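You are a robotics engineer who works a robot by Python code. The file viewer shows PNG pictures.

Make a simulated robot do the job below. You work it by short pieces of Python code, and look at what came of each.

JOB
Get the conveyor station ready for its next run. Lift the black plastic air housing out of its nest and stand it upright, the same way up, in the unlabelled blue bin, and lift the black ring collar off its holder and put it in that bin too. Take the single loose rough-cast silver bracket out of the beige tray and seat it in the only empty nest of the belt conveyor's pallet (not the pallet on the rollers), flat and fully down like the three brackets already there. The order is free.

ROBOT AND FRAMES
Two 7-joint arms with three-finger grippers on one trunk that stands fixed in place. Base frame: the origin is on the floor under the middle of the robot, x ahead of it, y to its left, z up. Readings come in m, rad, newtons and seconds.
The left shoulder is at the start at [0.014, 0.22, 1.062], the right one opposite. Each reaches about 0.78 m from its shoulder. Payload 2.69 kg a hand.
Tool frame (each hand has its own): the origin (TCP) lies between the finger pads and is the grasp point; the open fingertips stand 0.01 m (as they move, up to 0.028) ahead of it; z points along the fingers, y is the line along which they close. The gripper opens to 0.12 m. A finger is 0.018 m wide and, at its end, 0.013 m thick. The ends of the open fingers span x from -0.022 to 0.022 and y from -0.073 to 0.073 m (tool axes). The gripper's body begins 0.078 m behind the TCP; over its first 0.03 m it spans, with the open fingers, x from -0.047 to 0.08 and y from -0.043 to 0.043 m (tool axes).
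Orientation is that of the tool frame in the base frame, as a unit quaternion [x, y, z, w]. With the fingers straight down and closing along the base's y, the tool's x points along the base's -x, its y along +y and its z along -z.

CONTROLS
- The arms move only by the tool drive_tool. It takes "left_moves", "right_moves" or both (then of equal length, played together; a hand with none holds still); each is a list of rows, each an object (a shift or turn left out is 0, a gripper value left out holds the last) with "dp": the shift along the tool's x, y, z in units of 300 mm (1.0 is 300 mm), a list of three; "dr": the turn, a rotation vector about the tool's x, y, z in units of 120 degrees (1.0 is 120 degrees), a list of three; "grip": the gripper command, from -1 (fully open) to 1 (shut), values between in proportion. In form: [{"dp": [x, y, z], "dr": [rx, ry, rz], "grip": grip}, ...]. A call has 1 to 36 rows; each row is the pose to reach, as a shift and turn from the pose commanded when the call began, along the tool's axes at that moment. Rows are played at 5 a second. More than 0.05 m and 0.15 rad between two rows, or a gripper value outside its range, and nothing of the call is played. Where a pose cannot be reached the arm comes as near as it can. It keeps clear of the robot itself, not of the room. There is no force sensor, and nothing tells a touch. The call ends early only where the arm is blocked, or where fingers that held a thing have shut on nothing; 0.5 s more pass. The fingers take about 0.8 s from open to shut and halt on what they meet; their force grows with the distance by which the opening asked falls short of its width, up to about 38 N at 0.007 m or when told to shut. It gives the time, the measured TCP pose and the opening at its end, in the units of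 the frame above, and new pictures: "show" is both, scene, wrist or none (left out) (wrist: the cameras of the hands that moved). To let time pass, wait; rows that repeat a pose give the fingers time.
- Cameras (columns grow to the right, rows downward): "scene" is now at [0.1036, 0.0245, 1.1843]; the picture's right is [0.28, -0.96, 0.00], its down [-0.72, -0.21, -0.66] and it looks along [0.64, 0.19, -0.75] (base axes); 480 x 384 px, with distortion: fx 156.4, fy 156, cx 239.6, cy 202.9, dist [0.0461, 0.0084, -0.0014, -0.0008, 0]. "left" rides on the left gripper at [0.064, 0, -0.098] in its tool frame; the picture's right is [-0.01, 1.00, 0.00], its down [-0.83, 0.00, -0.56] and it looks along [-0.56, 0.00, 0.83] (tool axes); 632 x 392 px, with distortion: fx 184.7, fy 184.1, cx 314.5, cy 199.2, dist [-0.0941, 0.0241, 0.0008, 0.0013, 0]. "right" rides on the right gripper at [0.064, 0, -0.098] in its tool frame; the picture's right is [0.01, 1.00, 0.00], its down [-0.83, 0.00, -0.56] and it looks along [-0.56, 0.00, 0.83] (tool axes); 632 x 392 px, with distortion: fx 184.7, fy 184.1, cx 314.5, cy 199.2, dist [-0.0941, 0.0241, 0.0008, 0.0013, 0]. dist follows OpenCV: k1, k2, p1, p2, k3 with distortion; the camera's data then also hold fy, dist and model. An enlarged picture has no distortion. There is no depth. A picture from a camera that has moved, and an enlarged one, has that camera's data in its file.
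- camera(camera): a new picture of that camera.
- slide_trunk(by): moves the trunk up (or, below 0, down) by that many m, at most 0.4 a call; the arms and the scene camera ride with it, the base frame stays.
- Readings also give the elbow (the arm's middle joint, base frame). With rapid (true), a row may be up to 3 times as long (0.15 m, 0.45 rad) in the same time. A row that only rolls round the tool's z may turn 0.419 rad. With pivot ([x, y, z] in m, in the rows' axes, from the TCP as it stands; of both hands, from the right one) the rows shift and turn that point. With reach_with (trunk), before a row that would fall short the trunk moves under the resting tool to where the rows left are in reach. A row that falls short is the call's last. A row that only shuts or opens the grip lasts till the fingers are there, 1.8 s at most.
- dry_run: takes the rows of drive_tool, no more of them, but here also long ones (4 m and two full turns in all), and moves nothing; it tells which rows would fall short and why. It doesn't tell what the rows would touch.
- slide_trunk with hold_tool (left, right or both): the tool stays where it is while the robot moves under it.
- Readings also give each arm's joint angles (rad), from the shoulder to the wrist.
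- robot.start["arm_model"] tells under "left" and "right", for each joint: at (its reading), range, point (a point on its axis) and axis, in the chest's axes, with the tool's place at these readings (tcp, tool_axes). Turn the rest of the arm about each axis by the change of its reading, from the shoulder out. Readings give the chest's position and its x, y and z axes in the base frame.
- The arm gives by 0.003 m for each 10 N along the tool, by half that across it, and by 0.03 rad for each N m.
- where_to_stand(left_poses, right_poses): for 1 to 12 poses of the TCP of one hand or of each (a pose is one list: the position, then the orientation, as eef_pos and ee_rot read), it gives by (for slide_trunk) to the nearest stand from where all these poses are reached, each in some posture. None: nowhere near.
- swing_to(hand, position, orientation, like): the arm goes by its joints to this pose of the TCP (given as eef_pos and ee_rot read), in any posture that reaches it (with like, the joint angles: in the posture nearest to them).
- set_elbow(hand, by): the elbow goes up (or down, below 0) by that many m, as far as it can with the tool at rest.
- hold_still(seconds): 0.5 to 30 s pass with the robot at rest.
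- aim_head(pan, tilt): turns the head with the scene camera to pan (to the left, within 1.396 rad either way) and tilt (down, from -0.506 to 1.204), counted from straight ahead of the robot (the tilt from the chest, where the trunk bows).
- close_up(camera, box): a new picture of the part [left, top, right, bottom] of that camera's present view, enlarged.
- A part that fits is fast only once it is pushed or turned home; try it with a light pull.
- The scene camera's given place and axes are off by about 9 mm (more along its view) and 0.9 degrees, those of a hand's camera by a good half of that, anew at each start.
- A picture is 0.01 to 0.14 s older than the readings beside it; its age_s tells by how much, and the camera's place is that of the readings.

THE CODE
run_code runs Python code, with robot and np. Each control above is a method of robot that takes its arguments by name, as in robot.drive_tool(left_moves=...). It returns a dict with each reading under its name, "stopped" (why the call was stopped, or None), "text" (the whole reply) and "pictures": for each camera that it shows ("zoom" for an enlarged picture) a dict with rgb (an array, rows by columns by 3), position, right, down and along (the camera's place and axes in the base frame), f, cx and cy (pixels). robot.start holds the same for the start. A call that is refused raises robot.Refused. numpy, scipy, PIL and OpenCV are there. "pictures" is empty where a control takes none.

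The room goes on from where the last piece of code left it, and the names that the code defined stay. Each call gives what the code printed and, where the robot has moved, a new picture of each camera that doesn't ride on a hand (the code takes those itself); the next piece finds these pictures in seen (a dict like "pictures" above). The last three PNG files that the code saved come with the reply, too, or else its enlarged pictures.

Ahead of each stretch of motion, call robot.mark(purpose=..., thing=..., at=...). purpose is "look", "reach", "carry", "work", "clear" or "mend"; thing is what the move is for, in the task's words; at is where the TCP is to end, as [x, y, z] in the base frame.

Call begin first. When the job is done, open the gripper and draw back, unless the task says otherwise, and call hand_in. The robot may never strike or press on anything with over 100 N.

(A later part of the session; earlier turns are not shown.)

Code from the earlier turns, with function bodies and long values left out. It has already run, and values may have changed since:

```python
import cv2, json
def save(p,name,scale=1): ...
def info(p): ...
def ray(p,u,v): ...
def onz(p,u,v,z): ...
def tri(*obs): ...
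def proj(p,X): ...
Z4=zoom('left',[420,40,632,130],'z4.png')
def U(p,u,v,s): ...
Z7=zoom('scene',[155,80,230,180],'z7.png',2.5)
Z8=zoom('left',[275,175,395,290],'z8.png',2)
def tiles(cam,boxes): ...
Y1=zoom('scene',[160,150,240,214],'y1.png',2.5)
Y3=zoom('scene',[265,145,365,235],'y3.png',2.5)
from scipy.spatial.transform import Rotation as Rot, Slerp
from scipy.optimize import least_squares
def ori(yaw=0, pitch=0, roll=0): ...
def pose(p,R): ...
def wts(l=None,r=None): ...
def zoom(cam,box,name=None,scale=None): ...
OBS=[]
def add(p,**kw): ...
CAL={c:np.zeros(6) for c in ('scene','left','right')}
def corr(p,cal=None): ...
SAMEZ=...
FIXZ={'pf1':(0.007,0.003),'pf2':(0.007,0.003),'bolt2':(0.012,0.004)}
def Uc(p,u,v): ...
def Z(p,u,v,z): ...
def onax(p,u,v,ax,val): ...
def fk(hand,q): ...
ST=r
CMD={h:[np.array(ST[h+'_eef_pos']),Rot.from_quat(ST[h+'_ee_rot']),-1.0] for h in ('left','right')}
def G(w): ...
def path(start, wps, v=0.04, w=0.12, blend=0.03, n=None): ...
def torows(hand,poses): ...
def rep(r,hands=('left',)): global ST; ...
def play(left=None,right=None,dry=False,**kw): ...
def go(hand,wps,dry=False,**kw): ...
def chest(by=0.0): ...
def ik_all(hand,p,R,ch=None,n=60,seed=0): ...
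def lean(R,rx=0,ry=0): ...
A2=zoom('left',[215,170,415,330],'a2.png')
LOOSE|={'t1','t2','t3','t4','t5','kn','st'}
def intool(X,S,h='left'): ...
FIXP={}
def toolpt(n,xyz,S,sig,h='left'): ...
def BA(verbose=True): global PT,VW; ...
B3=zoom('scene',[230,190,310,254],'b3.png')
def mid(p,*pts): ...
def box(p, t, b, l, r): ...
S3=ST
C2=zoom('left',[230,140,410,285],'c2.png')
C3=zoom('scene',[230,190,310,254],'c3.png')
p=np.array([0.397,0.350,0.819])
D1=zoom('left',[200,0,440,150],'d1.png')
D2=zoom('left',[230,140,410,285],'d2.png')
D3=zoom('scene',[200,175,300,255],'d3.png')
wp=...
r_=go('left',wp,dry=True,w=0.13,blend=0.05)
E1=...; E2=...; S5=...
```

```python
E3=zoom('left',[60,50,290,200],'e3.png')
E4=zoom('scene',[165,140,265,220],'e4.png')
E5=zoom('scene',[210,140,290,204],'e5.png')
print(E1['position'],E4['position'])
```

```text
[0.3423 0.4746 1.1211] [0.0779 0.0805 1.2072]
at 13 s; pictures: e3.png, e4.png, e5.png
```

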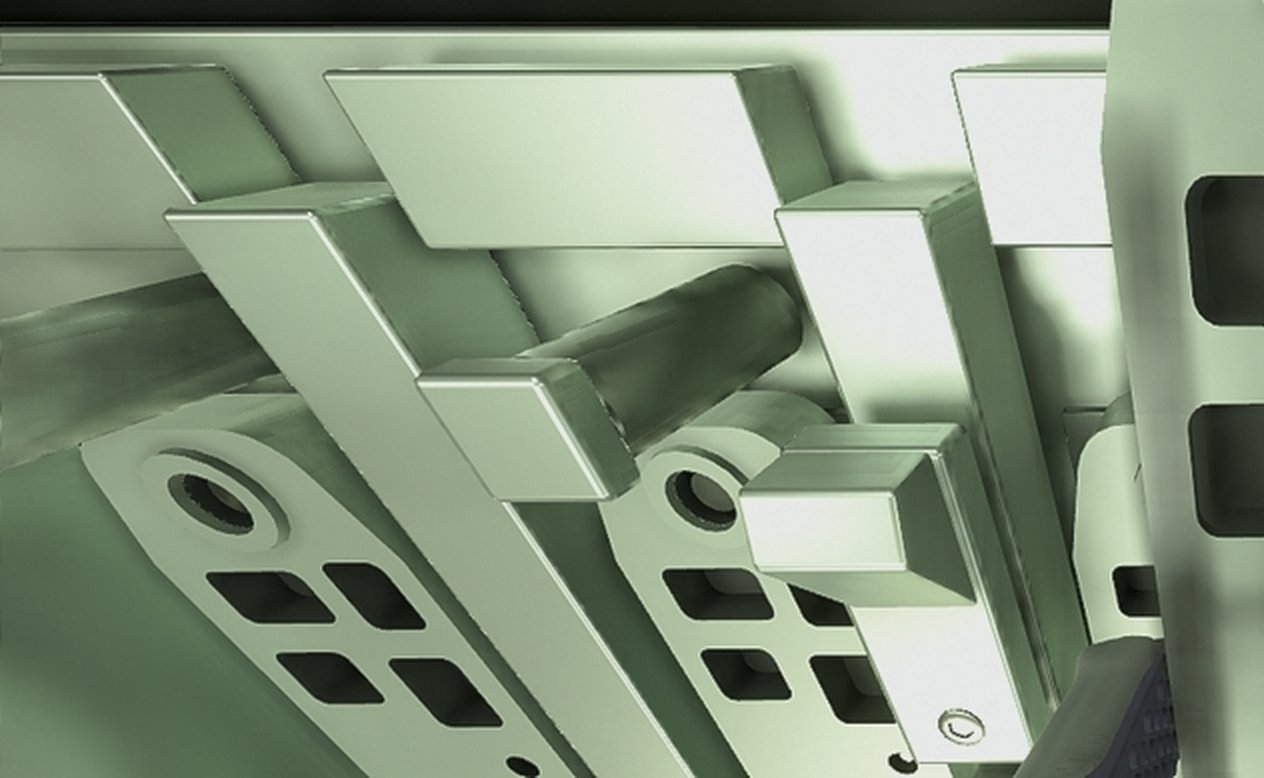

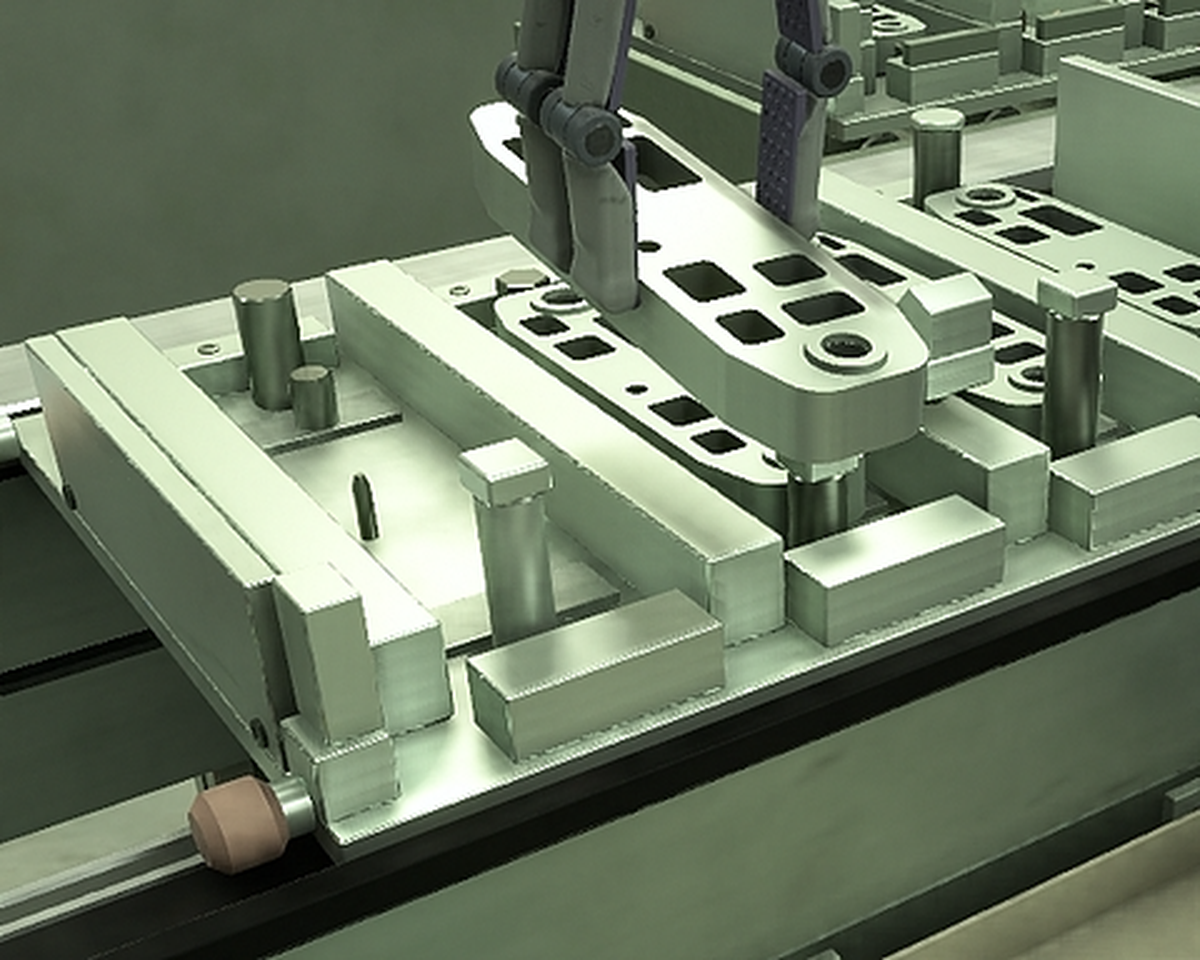

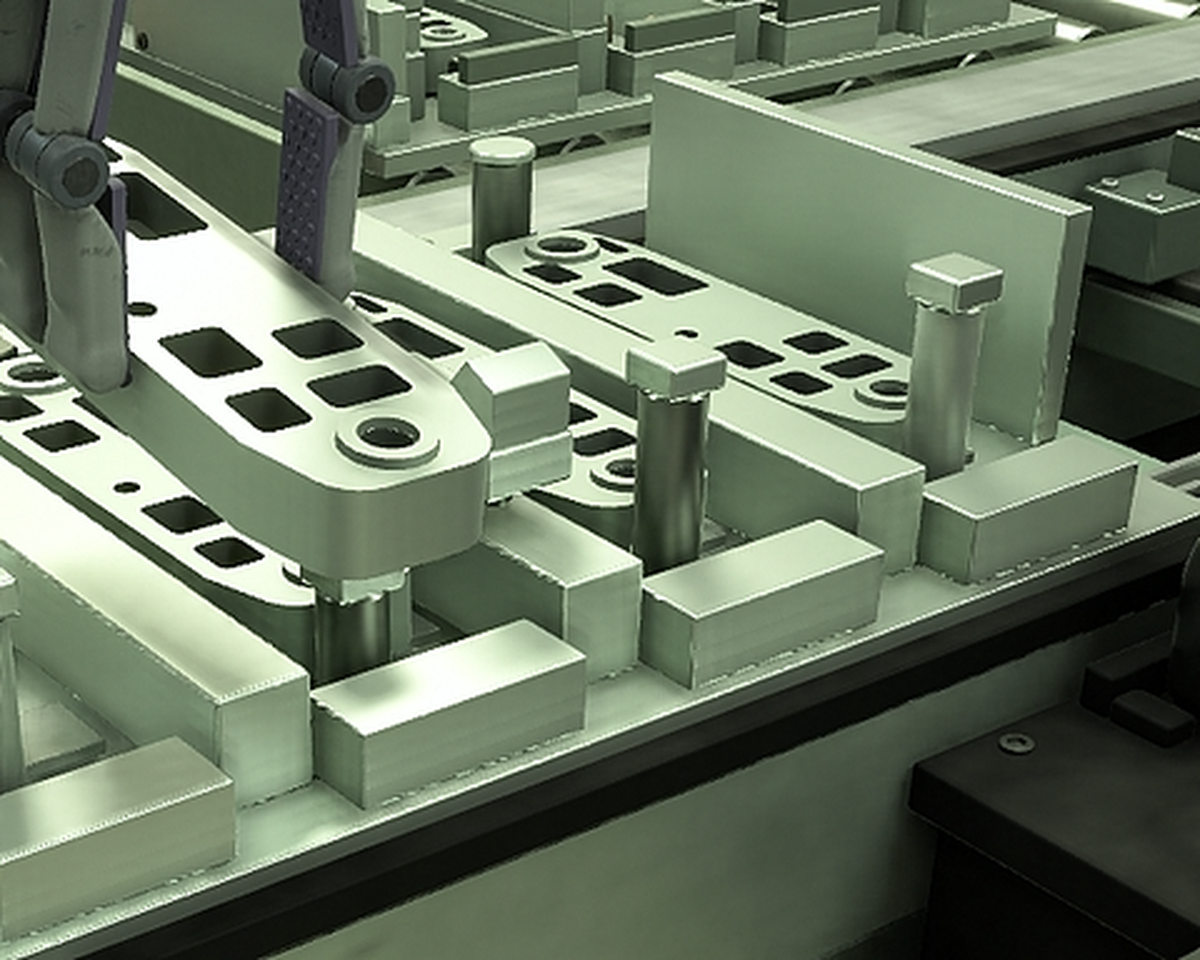

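```python
def vkey(p): return (p['cam'],)+tuple(np.round(p['position'],4))
def Uc(p,u,v): return U(cor(p),u,v,2.5 if p['cam']=='scene' else 2)
def cor(p): return corr(p,{p['cam']:CAL[p['cam']]+VW.get(vkey(p),0)})
from scipy.sparse import lil_matrix
def BA(verbose=True):
    from collections import defaultdict
    by=defaultdict(list)
    for n,p,u,v in OBS: by[n].append((p,u,v))
    names=[n for n in by if n in FIXP or max(np.linalg.norm(o[0]['position']-by[n][0][0]['position']) for o in by[n])>0.03]
    X0=np.array([FIXP[n][0]+FIXP[n][1]@FIXP[n][2] if n in FIXP else tri(*[(corr(p),u,v) for p,u,v in by[n]])[0] for n in names]); ix={n:i for i,n in enumerate(names)}
    cams=['scene','left','right']; views={}
    rows=[]
    for n,p,u,v in OBS:
        if n not in ix: continue
        R=np.stack([p['right'],p['down'],p['along']],1); u_,_,vt=np.linalg.svd(R); R=u_@vt
        o,d=ray(p,u,v); vi=views.setdefault(vkey(p),len(views))
        rows.append((ix[n],cams.index(p['cam']),vi,o,R,R.T@d,(0.5/p['f'])*(4 if n in LOOSE else 1),n))
    I=np.array([r[0] for r in rows]);C=np.array([r[1] for r in rows]);V=np.array([r[2] for r in rows]);O=np.array([r[3] for r in rows]);RR=np.array([r[4] for r in rows]);D=np.array([r[5] for r in rows]);S=np.array([r[6] for r in rows])
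    nv=len(views)
    sig=np.array([[.006,.006,.009]+[.01]*3,[.003,.003,.005]+[.006]*3,[.003,.003,.005]+[.006]*3])
    def f(x,raw=False):
        c=x[:18].reshape(3,6); w=x[18:18+6*nv].reshape(nv,6); X=x[18+6*nv:].reshape(-1,3)
        cc=c[C]+w[V]
        q=np.einsum('nij,ni->nj',RR,X[I]-O)-cc[:,:3]
        q=Rot.from_rotvec(-cc[:,3:]).apply(q); q/=np.linalg.norm(q,axis=1)[:,None]
        e=(q-D)/S[:,None]
        if raw: return np.linalg.norm(e,axis=1)
        out=[e.ravel(),(c/sig).ravel(),(w/np.array([.0009]*3+[.002]*3)).ravel()]
        for g in SAMEZ:
            z=np.array([X[ix[n],2] for n in g if n in ix]); out.append((z-z.mean())/0.0003)
        out.append(np.array([(X[ix[n],2]-z)/s for n,(z,s) in FIXZ.items() if n in ix]))
        for n,(p0,R,xyz,sg) in FIXP.items():
            if n in ix: out.append((R.T@(X[ix[n]]-p0)-xyz)/(sg*1.7))
        return np.concatenate(out)
    sol=least_squares(f,np.r_[np.concatenate([CAL[k] for k in cams]),np.zeros(6*nv),X0.ravel()],loss='soft_l1',f_scale=2,x_scale=0.001,max_nfev=15)
    c=sol.x[:18].reshape(3,6); X=sol.x[18+6*nv:].reshape(-1,3)
    sd=np.sqrt(np.diag(np.linalg.inv(sol.jac.T@sol.jac)))
    for i,k in enumerate(cams):
        CAL[k]=c[i]; print(k,(c[i,:3]*1e3).round(1),np.degrees(c[i,3:]).round(2),'+-',(sd[6*i:6*i+3]*1e3).round(1),np.degrees(sd[6*i+3:6*i+6]).round(2))
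    e=f(sol.x,True); print('rms',np.sqrt((e**2).mean()).round(2),[(rows[i][7],cams[C[i]],int(V[i]),float(e[i].round(1))) for i in np.argsort(-e)[:6]])
    global PT,VW
    PT={n:X[ix[n]] for n in names}; VW={k:sol.x[18+6*i:24+6*i] for k,i in views.items()}
    sdX=sd[18+6*nv:].reshape(-1,3)
    for n in (names if verbose is True else verbose or []): print(n,PT[n].round(4),(sdX[ix[n]]*1e3).round(1))
def repose(p,q):
    r=dict(p)
    for k in ('position','right','down','along'): r[k]=q[k]
    return r
HB1=dict(hA=box(D1,(637,93),(634,298),(561,196),(710,196)),w1=box(D1,(773,402),(760,589),(704,496),(828,496)),w2=box(D1,(549,425),(554,570),(452,498),(649,498)),w4=box(D1,(523,646),(528,774),(454,710),(597,710)))
HB2=dict(sm=box(D2,(750,197),(746,250),(718,224),(779,222)),hB=box(D2,(607,638),(607,699),(558,669),(657,669)),w5=box(D2,(708,427),(703,522),(647,475),(763,475)),w6=box(D2,(540,408),(546,582),(481,495),(607,495)))
E6=zoom('left',[200,0,440,150]); E7=zoom('left',[230,140,410,285])
def shift(a,b,sl): return cv2.phaseCorrelate(*[cv2.Canny(x['rgb'],50,120)[sl].astype(np.float32) for x in (a,b)])
print('slip',shift(D1,E6,np.s_[20:389,200:420]),shift(D2,E7,np.s_[190:360,230:390]))
add(E6,**{k+'_5':v for k,v in HB1.items()}); add(E7,sm_5=HB2['sm'])
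add(E5,hA_5=(387,436),w1_5=(268,410),w2_5=(359,385),w4_5=(317,338),sm_5=(141,309),sm2=(127,487),d1a=(217,701),d1b=(309,675),d2a=(565,584),d2b=(642,561),d3a=(859,488),d3b=(924,468),g1=(884,551),g3=(694,615),g2=(819,519),f1=(586,656),e1=(233,780),e2=(175,737),n4w2=(856,366),n4w4=(814,342),n4w1=(801,382),n4w3=(748,354),s6=(1016,742),n2w5=(62,435),n2w1=(229,552))
add(E4,pinB=(311,373),thin=(361,475),fpost=(262,289),w0=(440,623),e3=(510,699),e4=(468,659),cap=(504,458),pal=(338,843))
add(E3,d2a=(922,213),d2b=(776,211),d3a=(311,215),d3b=(165,213),g1=(325,73),g3=(733,73),g2=(428,247),f1=(952,72),cl2=(961,727),n4w2=(270,597),n4w4=(331,678),n4w1=(374,596),n4w3=(445,692))
add(E1,pinA=(381,567),e3=(713,128),e4=(648,311),w0=(678,370),cap=mid(E1,(550,439),(676,437),(628,560),(508,560)),pal=(960,84))
add(E2,pinB=(449,208),fpost=(447,347))
add(Y1,fpost=(400,212)); add(Z4,pinA=(424,363),pinB=(1046,368),thin=(766,280),d1a=(177,532),d1b=(139,630),sm2=(523,712),e1=(102,496),e3=(208,175))
SAMEZ[0]+=['d2a','d2b','d3a','d3b']; SAMEZ[1]+=['n4w1','n4w2','n4w3','n4w4']; SAMEZ[6]+=['g1','g2','g3','f1']
LOOSE|={'pal','cap'}
BA(['hA','hB','sm','pinA','pinB','thin','fpost','cap','w0','d1a','d1c','d3a','sm2','hB2','padB'])
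for n in ('hA_5','w1_5','sm_5'): print(n,intool(PT[n],S5))
for k,w in VW.items(): print(k[0],np.array(k[1:]),(w[:3]*1e3).round(1),np.degrees(w[3:]).round(2))
```

```text
slip ((0.3932768734279364, 0.47464951685537926), 0.7462368661385995) ((0.013682038605296043, -0.07469225323484352), 0.893664248254564)
scene [-4.3  6.4  0.9] [-0.21  0.33 -0.  ] +- [1.1 1.  1.2] [0.09 0.12 0.11]
left [-3.9 -3.5  9.7] [ 0.13  0.59 -0.1 ] +- [0.6 0.7 0.9] [0.09 0.11 0.13]
right [1.1 0.3 5.4] [-0.51  0.51  0.06] +- [1.8 1.6 1.7] [0.15 0.17 0.17]
rms 0.59 [('hB', 'scene', 2, 2.1), ('hB', 'scene', 0, 2.0), ('d1b', 'scene', 12, 1.9), ('s5', 'scene', 2, 1.8), ('w6', 'left', 3, 1.7), ('w0', 'left', 1, 1.5)]
hA [0.3155 0.3501 0.8023] [0.5 0.5 1. ]
hB [0.4798 0.3484 0.8018] [0.8 0.6 1. ]
sm [0.3922 0.3661 0.8002] [0.5 0.5 1. ]
pinA [0.2764 0.5567 0.9255] [0.7 0.9 1.3]
pinB [0.2777 0.7197 0.9257] [1.  1.2 1.1]
thin [0.2596 0.6333 0.9253] [0.8 1.2 1.1]
fpost [0.2768 0.7547 0.9466] [1.1 1.4 1.1]
cap [0.2647 0.5272 0.9715] [0.8 1.  1.3]
w0 [0.2357 0.518  0.9333] [0.6 0.7 1. ]
d1a [0.3146 0.5039 0.9336] [0.6 0.6 1. ]
d1c [0.314  0.7903 0.9336] [1.2 1.7 1. ]
d3a [0.5233 0.5054 0.9335] [0.9 0.9 1. ]
sm2 [0.3634 0.6333 0.9284] [0.8 1.  1. ]
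hB2 [0.381  0.7192 0.9318] [1.2 1.9 1.3]
padB [0.3056 0.7106 0.9067] [1.1 1.9 1.4]
hA_5 [ 0.0813 -0.0011  0.0203]
w1_5 [0.0574 0.0141 0.0222]
sm_5 [0.0046 0.0155 0.0219]
scene [0.078  0.0803 1.207 ] [ 0.  -0.3  0.1] [-0.07  0.    0.05]
left [0.2797 0.2859 1.2676] [0.3 0.4 0.5] [-0.06 -0.02 -0.01]
scene [0.1036 0.0245 1.1843] [ 0.3  0.4 -0.2] [0.03 0.05 0.01]
left [0.2798 0.2858 1.2676] [0.2 0.3 0.8] [ 0.01 -0.01  0.05]
right [ 0.2173 -0.0203  1.2659] [0.1 0.  0.1] [-0.02  0.02  0.  ]
left [0.3264 0.3453 1.0889] [ 0.1 -0.2 -1.1] [ 0.08  0.05 -0.01]
scene [0.0785 0.0804 1.2066] [-0.  -0.1  0.1] [-0.02 -0.   -0.01]
left [0.3313 0.3523 0.9357] [-1.   0.1  0.7] [-0.05 -0.04 -0.01]
scene [0.0765 0.0803 1.2082] [-0.1  0.1  0. ] [-0.   -0.03 -0.02]
left [0.332  0.3499 0.9187] [ 0.2 -0.2 -0.3] [-0.01 -0.01  0.05]
scene [0.0764 0.0803 1.2082] [-0.1 -0.3  0.1] [ 0.04 -0.02 -0.01]
left [0.3423 0.4746 1.1211] [-0.2 -0.8 -0.4] [ 0.02  0.04 -0.09]
scene [0.0779 0.0805 1.2072] [-0.2  0.3 -0.2] [ 0.01 -0.01 -0.04]
at 13 s; pictures: 166_zoom.png, 167_zoom.png
```

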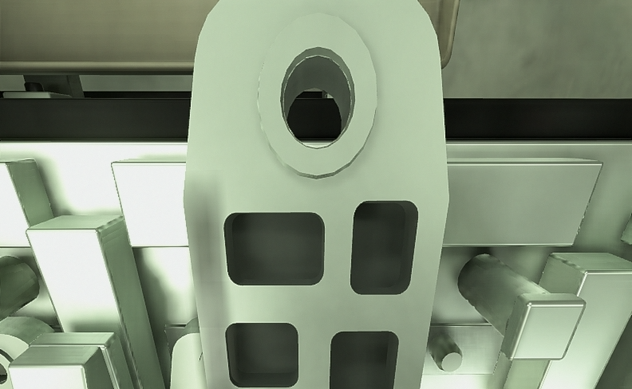

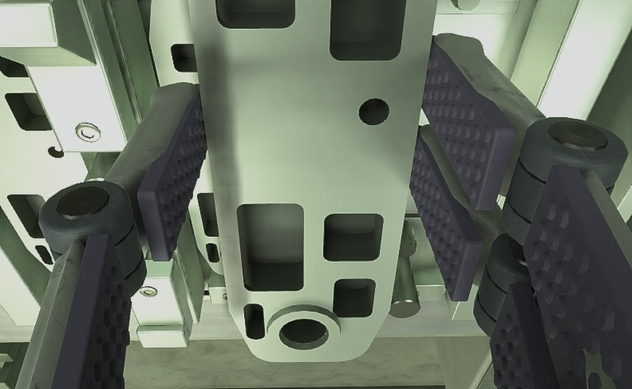

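```python
wp=[([0.325,0.625,1.03],lean(ori(90),2),None),([0.2755,0.638,1.022],ori(90),None)]
r_=go('left',wp,dry=True,v=0.025,blend=0.03)
if 'every row' in r_['text']:
    go('left',wp,v=0.025,blend=0.03)
    S6=ST
    F1=zoom('left',[200,0,440,150],'f1.png'); print(F1['position'],F1['right'],F1['along'])
    F2=zoom('left',[170,130,470,300],'f2.png')
    F3=zoom('scene',[160,135,260,215],'f3.png')
```

```text
every row is in reach
t 15.3 stopped stopped in row 8 (left hand): the held thing left the tool; the commanded pose is now the measured one chest [-0.0054, -0.0005, 1.0666] [0.9802, 0.0, -0.1979]
left [0.2774, 0.6384, 1.021] err mm [ 1.9  0.4 -1. ] rot err deg [ 0.08 -0.24 -0.  ] open 0.045 q [2.936, 1.306, 0.717, 0.932, -1.546, -1.953, 1.08] elbow [0.0706, 0.4993, 1.1413]
time_s: 15.3
left_eef_pos: [0.2774, 0.6384, 1.021]
left_ee_rot: [-0.707, 0.707, 0.001, 0.002]
left_opening: 0.045
left_joint angles: [2.936, 1.306, 0.717, 0.932, -1.546, -1.953, 1.08]
left_elbow: [0.0706, 0.4993, 1.1413]
right_eef_pos: [0.2811, -0.0207, 1.1665]
right_ee_rot: [0.001, 1.0, 0.0, 0.0]
right_opening: 0.12
right_joint angles: [2.847, 0.195, 1.288, 1.395, -0.538, -1.752, 1.141]
right_elbow: [0.1609, -0.2512, 1.3129]
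left joints allow a turn about the tool's z of: [4.014, -1.92]
trunk travel left (down, up): [-0.424, 0.014]
chest position: [-0.0054, -0.0005, 1.0666]
chest axes: [[0.9802, 0.0, -0.1979], [0.0, 1.0, -0.0001], [0.1979, 0.0001, 0.9802]]
head pan, tilt: [0.948, 0.602]
stopped in row 8 (left hand): the held thing left the tool; the commanded pose is now the measured one
[0.276  0.5753 1.1186] [-1.      0.0058 -0.0002] [ 0.0033  0.5573 -0.8303]
at 16 s; pictures: scene, f1.png, f2.png, f3.png
```

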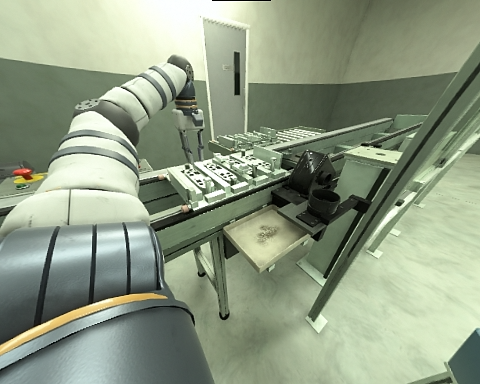

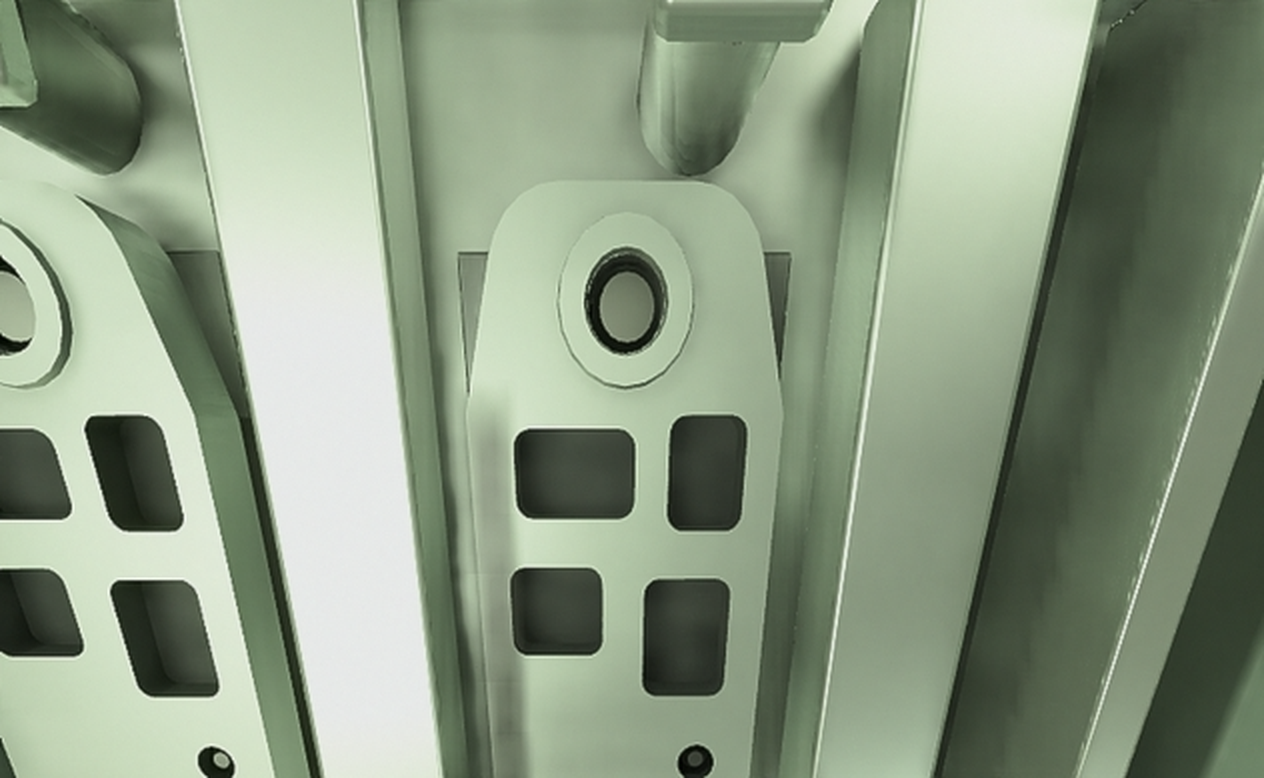

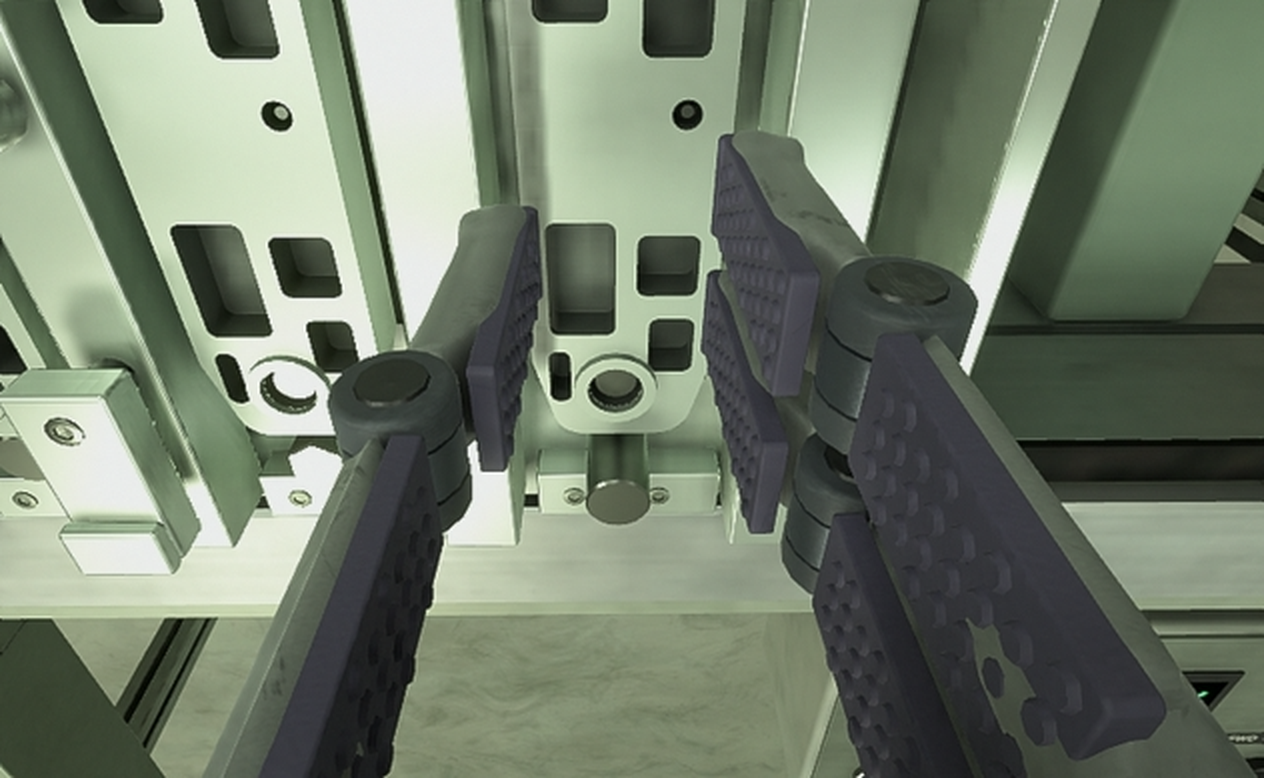

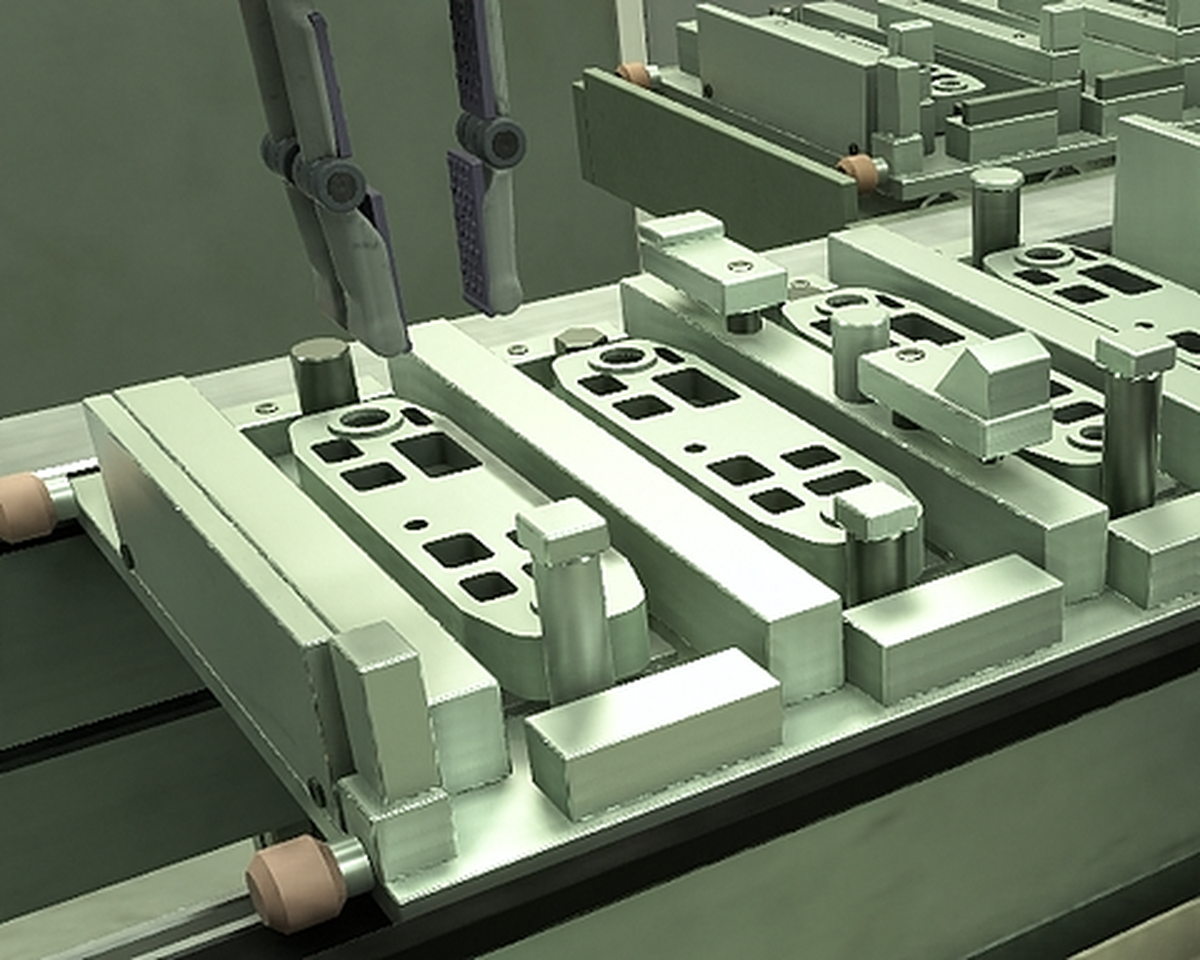

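```python
add(F1,hA1=box(F1,(628,246),(625,356),(584,301),(668,301)),n1w1=box(F1,(709,415),(705,531),(668,473),(744,473)),n1w3=box(F1,(688,579),(683,696),(643,638),(727,638)),sm1=(695.5,761.5),n2w1=mid(F1,(83,415),(164,415),(186,531),(111,531)),n2w3=mid(F1,(108,580),(194,580),(221,697),(140,697)),sm2=(216,762.5),pinA=(626,307))
add(F2,sm1=(687.5,114),sm2=(277,115.5),hB1=(615,389),hB2=(288,391),n1w5=box(F2,(669,236),(668,296),(637,266),(699,266)),n1w6=box(F2,(580,223),(582,334),(547,279),(615,279)),n2w5=mid(F2,(267,238),(331,238),(344,297),(283,297)),n2w6=mid(F2,(168,225),(240,225),(274,336),(208,336)),n1w7=box(F2,(672,318),(669,370),(648,344),(693,344)),cl1=(63,431),sf2=(301,498),fpost=(617,502),d1c=(519,544))
add(F3,sm1=(416,524),n1w3=(459,550),n1w1=(488,586),n1w5=(372,476),n1w6=(437,453),n1w7=(337,450),hB1=(365,417),sm2=(694,448),n2w3=(740,470),n2w1=(775,500),n2w5=(643,406),n2w6=(696,387),hB2=(622,355),cl1=(740,265),cl2=(909,353),sf2=(518,349),fpost=(319,348),d1a=(769,623),d1b=(841,598),w0=(498,684),e1=(780,684),e3=(569,760))
BA(['hA1','hB1','hB2','n1w1','n1w3','sm1','n1w5','n1w6','n1w7','n2w1','n2w3','sm2','n2w5','n2w6','pinA','pinB','thin'])
F4=zoom('left',[260,15,370,100],'f4.png')
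F5=zoom('left',[190,180,370,260],'f5.png')
F6=zoom('scene',[175,155,245,200],'f6.png')
```

```text
scene [-4.7  6.1  0.5] [-0.23  0.34  0.  ] +- [1.  1.  1.1] [0.09 0.11 0.1 ]
left [-3.9 -3.6  9.2] [ 0.14  0.59 -0.11] +- [0.5 0.7 0.9] [0.08 0.1  0.11]
right [1.3 0.5 4.9] [-0.5   0.48  0.05] +- [1.8 1.6 1.6] [0.15 0.16 0.16]
rms 3.74 [('sf2', 'left', 14, 70.0), ('sf2', 'scene', 0, 2.6), ('d1c', 'left', 14, 2.2), ('hB', 'scene', 2, 2.1), ('hB', 'scene', 0, 2.0), ('d1b', 'scene', 12, 1.8)]
Traceback (most recent call last):
  File "code32", line 5, in <module>
    BA(['hA1','hB1','hB2','n1w1','n1w3','sm1','n1w5','n1w6','n1w7','n2w1','n2w3','sm2','n2w5','n2w6','pinA','pinB','thin'])
    ~~^^^^^^^^^^^^^^^^^^^^^^^^^^^^^^^^^^^^^^^^^^^^^^^^^^^^^^^^^^^^^^^^^^^^^^^^^^^^^^^^^^^^^^^^^^^^^^^^^^^^^^^^^^^^^^^^^^^^^
  File "code30", line 45, in BA
    for n in (names if verbose is True else verbose or []): print(n,PT[n].round(4),(sdX[ix[n]]*1e3).round(1))
                                                                    ~~^^^
KeyError: 'hA1'
at 16 s; pictures: none, as the robot has not moved
```

```python
OBS[:]=[o for o in OBS if not(o[0]=='sf2' and o[1] is F2)]
BA(['hB1','hB2','n1w1','n1w3','sm1','n1w5','n1w6','n1w7','n2w1','n2w3','sm2','n2w5','n2w6','pinA','pinB','thin'])
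F4=zoom('left',[260,15,370,100],'f4.png')
F5=zoom('left',[190,180,370,260],'f5.png')
F6=zoom('scene',[175,155,245,200],'f6.png')
```

```text
scene [-4.7  5.9  0.3] [-0.24  0.33 -0.01] +- [1.  1.  1.1] [0.09 0.11 0.1 ]
left [-3.9 -3.6  9. ] [ 0.16  0.59 -0.11] +- [0.5 0.7 0.9] [0.08 0.1  0.11]
right [1.6 0.5 4.6] [-0.5   0.46  0.04] +- [1.8 1.6 1.6] [0.15 0.16 0.16]
rms 0.66 [('bolt3', 'left', 5, 2.7), ('hB', 'scene', 0, 2.1), ('bolt3', 'left', 3, 2.1), ('hB', 'scene', 2, 2.1), ('bolt1', 'left', 5, 2.0), ('bolt3', 'left', 5, 1.9)]
hB1 [0.2774 0.7204 0.9317] [0.8 1.2 1.3]
hB2 [0.3808 0.7207 0.9316] [0.9 1.2 1.1]
n1w1 [0.2608 0.5813 0.9287] [0.6 0.7 1. ]
n1w3 [0.2632 0.6091 0.9288] [0.6 0.7 1.1]
sm1 [0.2596 0.6336 0.9291] [0.7 0.8 1.1]
n1w5 [0.2624 0.6779 0.9286] [0.8 1.  1.2]
n1w6 [0.2876 0.6824 0.929 ] [0.8 1.  1.2]
n1w7 [0.2605 0.7052 0.9289] [0.8 1.1 1.2]
n2w1 [0.3642 0.5814 0.9286] [0.6 0.7 0.9]
n2w3 [0.3668 0.6093 0.9286] [0.7 0.7 1. ]
sm2 [0.3631 0.6339 0.9286] [0.7 0.8 1. ]
n2w5 [0.3661 0.678  0.9286] [0.8 0.9 1. ]
n2w6 [0.3912 0.683  0.9287] [0.8 0.9 1. ]
pinA [0.2757 0.5573 0.9253] [0.5 0.6 1. ]
pinB [0.2772 0.7201 0.9259] [0.8 1.1 1.1]
thin [0.2591 0.6334 0.9257] [0.7 1.1 1.1]
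at 16 s; pictures: f4.png, f5.png, f6.png
```

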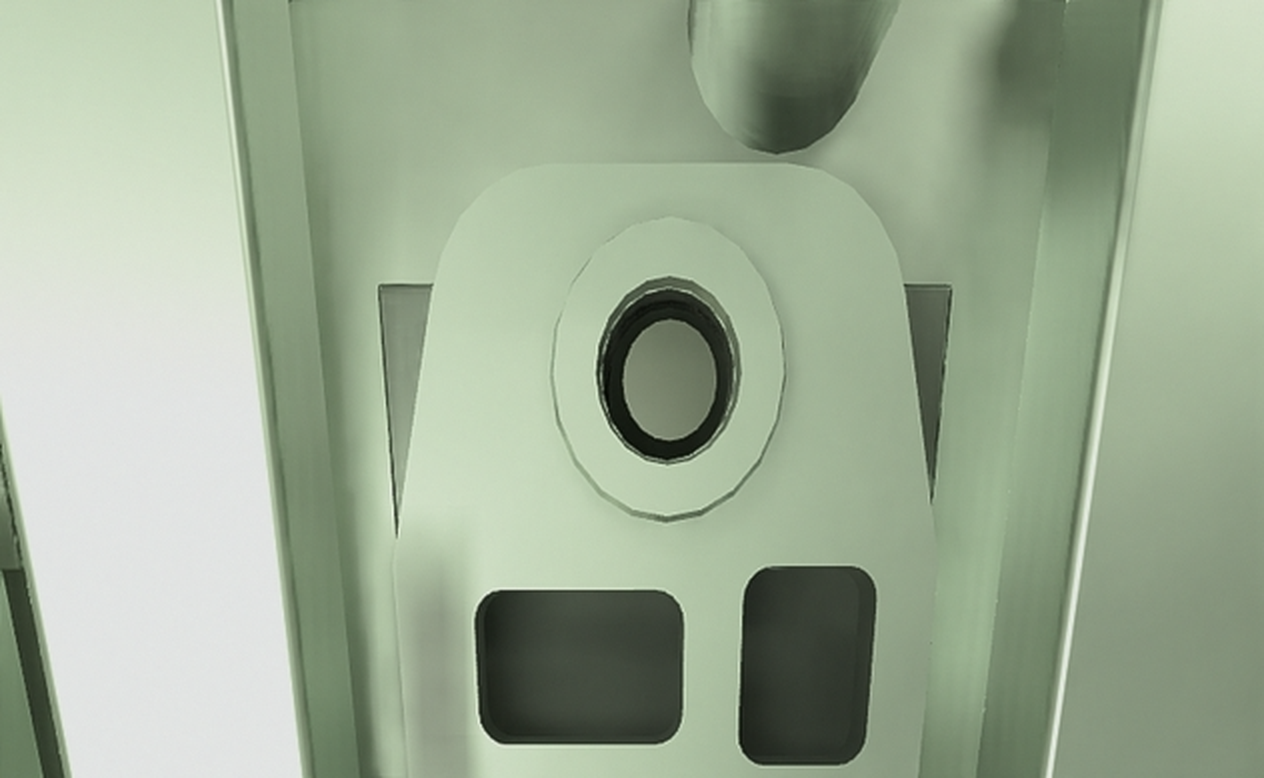

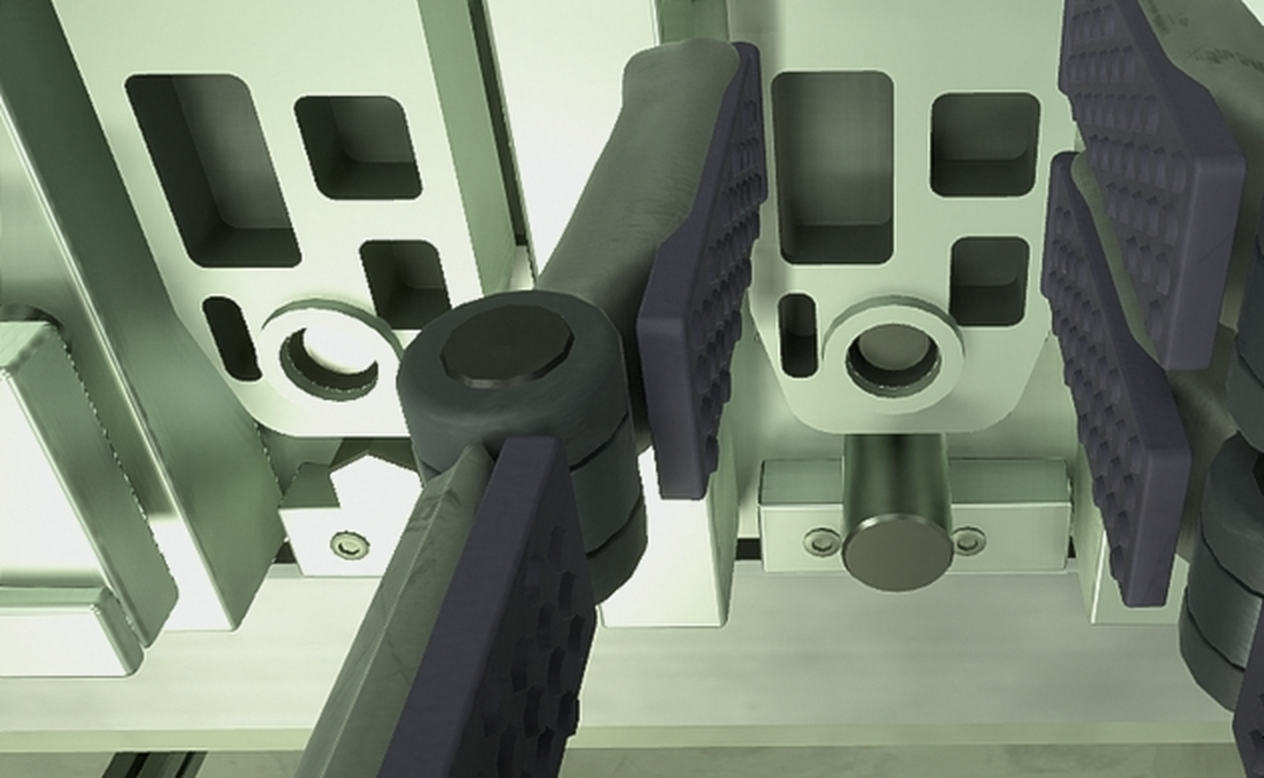

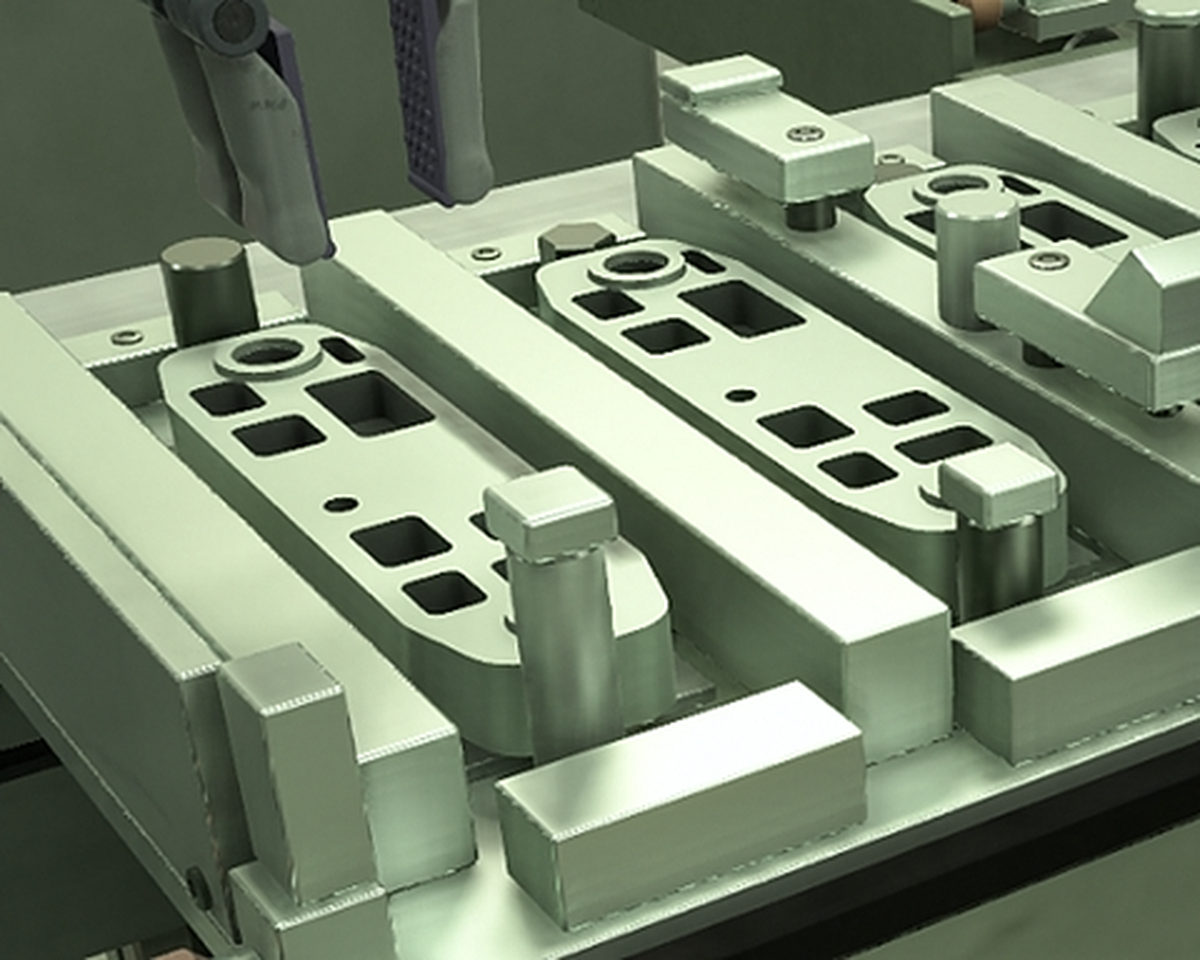

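```python
CMD['left']=[np.array(ST['left_eef_pos']),Rot.from_quat(ST['left_ee_rot']),G(ST['left_opening'])]
print('top corners',tri(Uc(Z8,703,686),Uc(Z7,590,130),Uc(Y3,720,117)),tri(Uc(Z8,940,686),Uc(Z7,392,110),Uc(Y3,515,62)))
print('port',tri(Uc(Z8,606,505),Uc(Z7,718,393),Uc(Y3,735,372)))
print('s6',PT['s6'],'ring',PT['ring'])
for x in (0.60,0.64,0.66):
    print('A2 sides',x,onax(A2,648,640,0,x),onax(A2,958,640,0,x),'Z8',onax(Z8,681,660,0,x),onax(Z8,965,660,0,x))
print('Y3 outline on -y face',[onax(Y3,*q,1,0.352) for q in [(735,112),(822,280),(820,310),(765,400),(600,300),(585,350),(560,500)]])
print('Z7 outline on -y face',[onax(Z7,*q,1,0.352) for q in [(610,128),(775,295),(780,320),(778,405),(575,340),(580,400),(610,570)]])
print('Y3 outline on +y rim',[onax(Y3,*q,1,0.44) for q in [(520,50),(490,70),(345,330),(335,360),(328,440)]])
print('Z7 outline on +y rim',[onax(Z7,*q,1,0.44) for q in [(400,95),(365,130),(361,460),(368,500),(395,570)]])
zb=PT['s6'][2]-0.001
print('blocks Y3',[Z(Y3,*q,zb+0.012) for q in [(268,420),(287,443),(330,463),(460,533),(500,553),(752,421),(795,394),(822,404),(778,432)]])
print('blocks Z8',[Z(Z8,*q,zb+0.008) for q in [(648,262),(697,262),(850,262),(900,262),(640,300),(592,575)]])
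# collar rim circle fit
def circfit(obs,x0):
    def f(x): return [np.linalg.norm(onz(*o,x[2])[:2]-x[:2])-x[3] for o in obs]
    s=least_squares(f,x0); return s.x.round(4),np.abs(s.fun).max().round(4)
print('collar top outer',circfit([Uc(Z8,*q) for q in [(434,165),(310,260),(558,258),(436,357),(350,190),(520,330)]]+[Uc(Y3,*q) for q in [(566,510),(874,556),(680,464),(760,613),(640,585)]]+[Uc(A2,*q) for q in [(340,393),(502,500),(370,575),(230,530)]]+[Uc(Z7,*q) for q in [(599,555),(863,535),(735,484),(725,606)]],[0.54,0.265,0.94,0.047]))
for q in [(600,690),(700,745),(640,768),(690,712)]:
    o,d=ray(*Uc(Y3,*q))
    for rr in (0.047,0.04):
        a=d[:2]@d[:2]; oc=o[:2]-[0.54,0.266]; b=2*oc@d[:2]; c=oc@oc-rr**2; t=(-b-np.sqrt(max(0,b*b-4*a*c)))/2/a; print(q,rr,(o+d*t).round(4))
for n in ('bNL','bNR','bFR','bFL','fNR','fFR','st','pf1','pf2','s8','s9'): print(n,PT[n].round(4))
L6=robot.camera(camera='left')['pictures']['left']; L6['cam']='left'; save(L6,'l6.png',2)
def bright(p,name,g=0.5,s=None):
    q=dict(p); q['rgb']=(255*(p['rgb']/255.)**g).astype(np.uint8); save(q,name,s or (2.5 if p['cam']=='scene' else 2))
H1=zoom('scene',[275,143,355,207]); bright(H1,'h1.png')
H2=zoom('scene',[285,175,365,239]); bright(H2,'h2.png')
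```

```text
top corners (array([0.6543, 0.3558, 1.0181]), [0.001, 0.0003, 0.0007]) (array([0.6583, 0.4373, 1.0163]), [0.0009, 0.0009, 0.0017])
port (array([0.6713, 0.3312, 0.9274]), [0.0002, 0.0005, 0.0005])
s6 [0.54279263 0.45375654 0.87031877] ring [0.64329971 0.40792264 1.01538475]
A2 sides 0.6 [0.6    0.3474 0.9488] [0.6    0.443  0.9495] Z8 [0.6    0.3393 1.0456] [0.6    0.4224 1.046 ]
A2 sides 0.64 [0.64   0.3483 0.9295] [0.64   0.4579 0.9303] Z8 [0.64   0.3465 1.0188] [0.64   0.4401 1.0193]
A2 sides 0.66 [0.66   0.3487 0.9198] [0.66   0.4654 0.9207] Z8 [0.66   0.3501 1.0054] [0.66   0.449  1.0059]
Y3 outline on -y face [array([0.6543, 0.352 , 1.0205]), array([0.771 , 0.352 , 0.9305]), array([0.7797, 0.352 , 0.9152]), array([0.7589, 0.352 , 0.8803]), array([0.6013, 0.352 , 0.9659]), array([0.601 , 0.352 , 0.9473]), array([0.6146, 0.352 , 0.8822])]
Z7 outline on -y face [array([0.6607, 0.352 , 1.0172]), array([0.7753, 0.352 , 0.9267]), array([0.7772, 0.352 , 0.9159]), array([0.7645, 0.352 , 0.8845]), array([0.6107, 0.352 , 0.9659]), array([0.6056, 0.352 , 0.9476]), array([0.6008, 0.352 , 0.8864])]
Y3 outline on +y rim [array([0.6609, 0.44  , 1.0193]), array([0.6443, 0.44  , 1.0148]), array([0.5873, 0.44  , 0.9252]), array([0.5847, 0.44  , 0.9132]), array([0.5906, 0.44  , 0.876 ])]
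Z7 outline on +y rim [array([0.6703, 0.44  , 1.0183]), array([0.6451, 0.44  , 1.0137]), array([0.5888, 0.44  , 0.9222]), array([0.5855, 0.44  , 0.9086]), array([0.5876, 0.44  , 0.8798])]
blocks Y3 [array([0.5757, 0.4594, 0.8813]), array([0.5671, 0.442 , 0.8813]), array([0.5682, 0.4215, 0.8813]), array([0.5659, 0.36  , 0.8813]), array([0.5661, 0.3433, 0.8813]), array([0.7346, 0.3444, 0.8813]), array([0.7721, 0.3467, 0.8813]), array([0.7724, 0.3355, 0.8813]), array([0.7342, 0.3333, 0.8813])]
blocks Z8 [array([0.5855, 0.3476, 0.8773]), array([0.5856, 0.3674, 0.8773]), array([0.5858, 0.429 , 0.8773]), array([0.5858, 0.4492, 0.8773]), array([0.6054, 0.3458, 0.8773]), array([0.7816, 0.3345, 0.8773])]
collar top outer (array([0.5382, 0.2647, 0.9392, 0.0418]), np.float64(0.0016))
(600, 690) 0.047 [0.4931 0.2627 0.9023]
(600, 690) 0.04 [0.5    0.2657 0.8974]
(700, 745) 0.047 [0.5044 0.2353 0.8942]
(700, 745) 0.04 [0.5116 0.2378 0.8891]
(640, 768) 0.047 [0.4974 0.2461 0.8816]
(640, 768) 0.04 [0.504  0.2486 0.8766]
(690, 712) 0.047 [0.501  0.2398 0.905 ]
(690, 712) 0.04 [0.5078 0.2423 0.9003]
bNL [ 0.3039 -0.2212  0.7799]
bNR [ 0.4108 -0.4229  0.7799]
bFR [ 0.6689 -0.285   0.7799]
bFL [ 0.5613 -0.0834  0.7799]
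fNR [ 0.4215 -0.3957  0.655 ]
fFR [ 0.6399 -0.2787  0.6527]
st [ 0.3086 -0.2372  0.6428]
pf1 [0.6643 0.0887 0.0005]
pf2 [0.6636 0.1776 0.002 ]
s8 [0.6634 0.2266 0.8929]
s9 [0.6963 0.2287 0.8946]
at 16 s; pictures: l6.png, h1.png, h2.png
```

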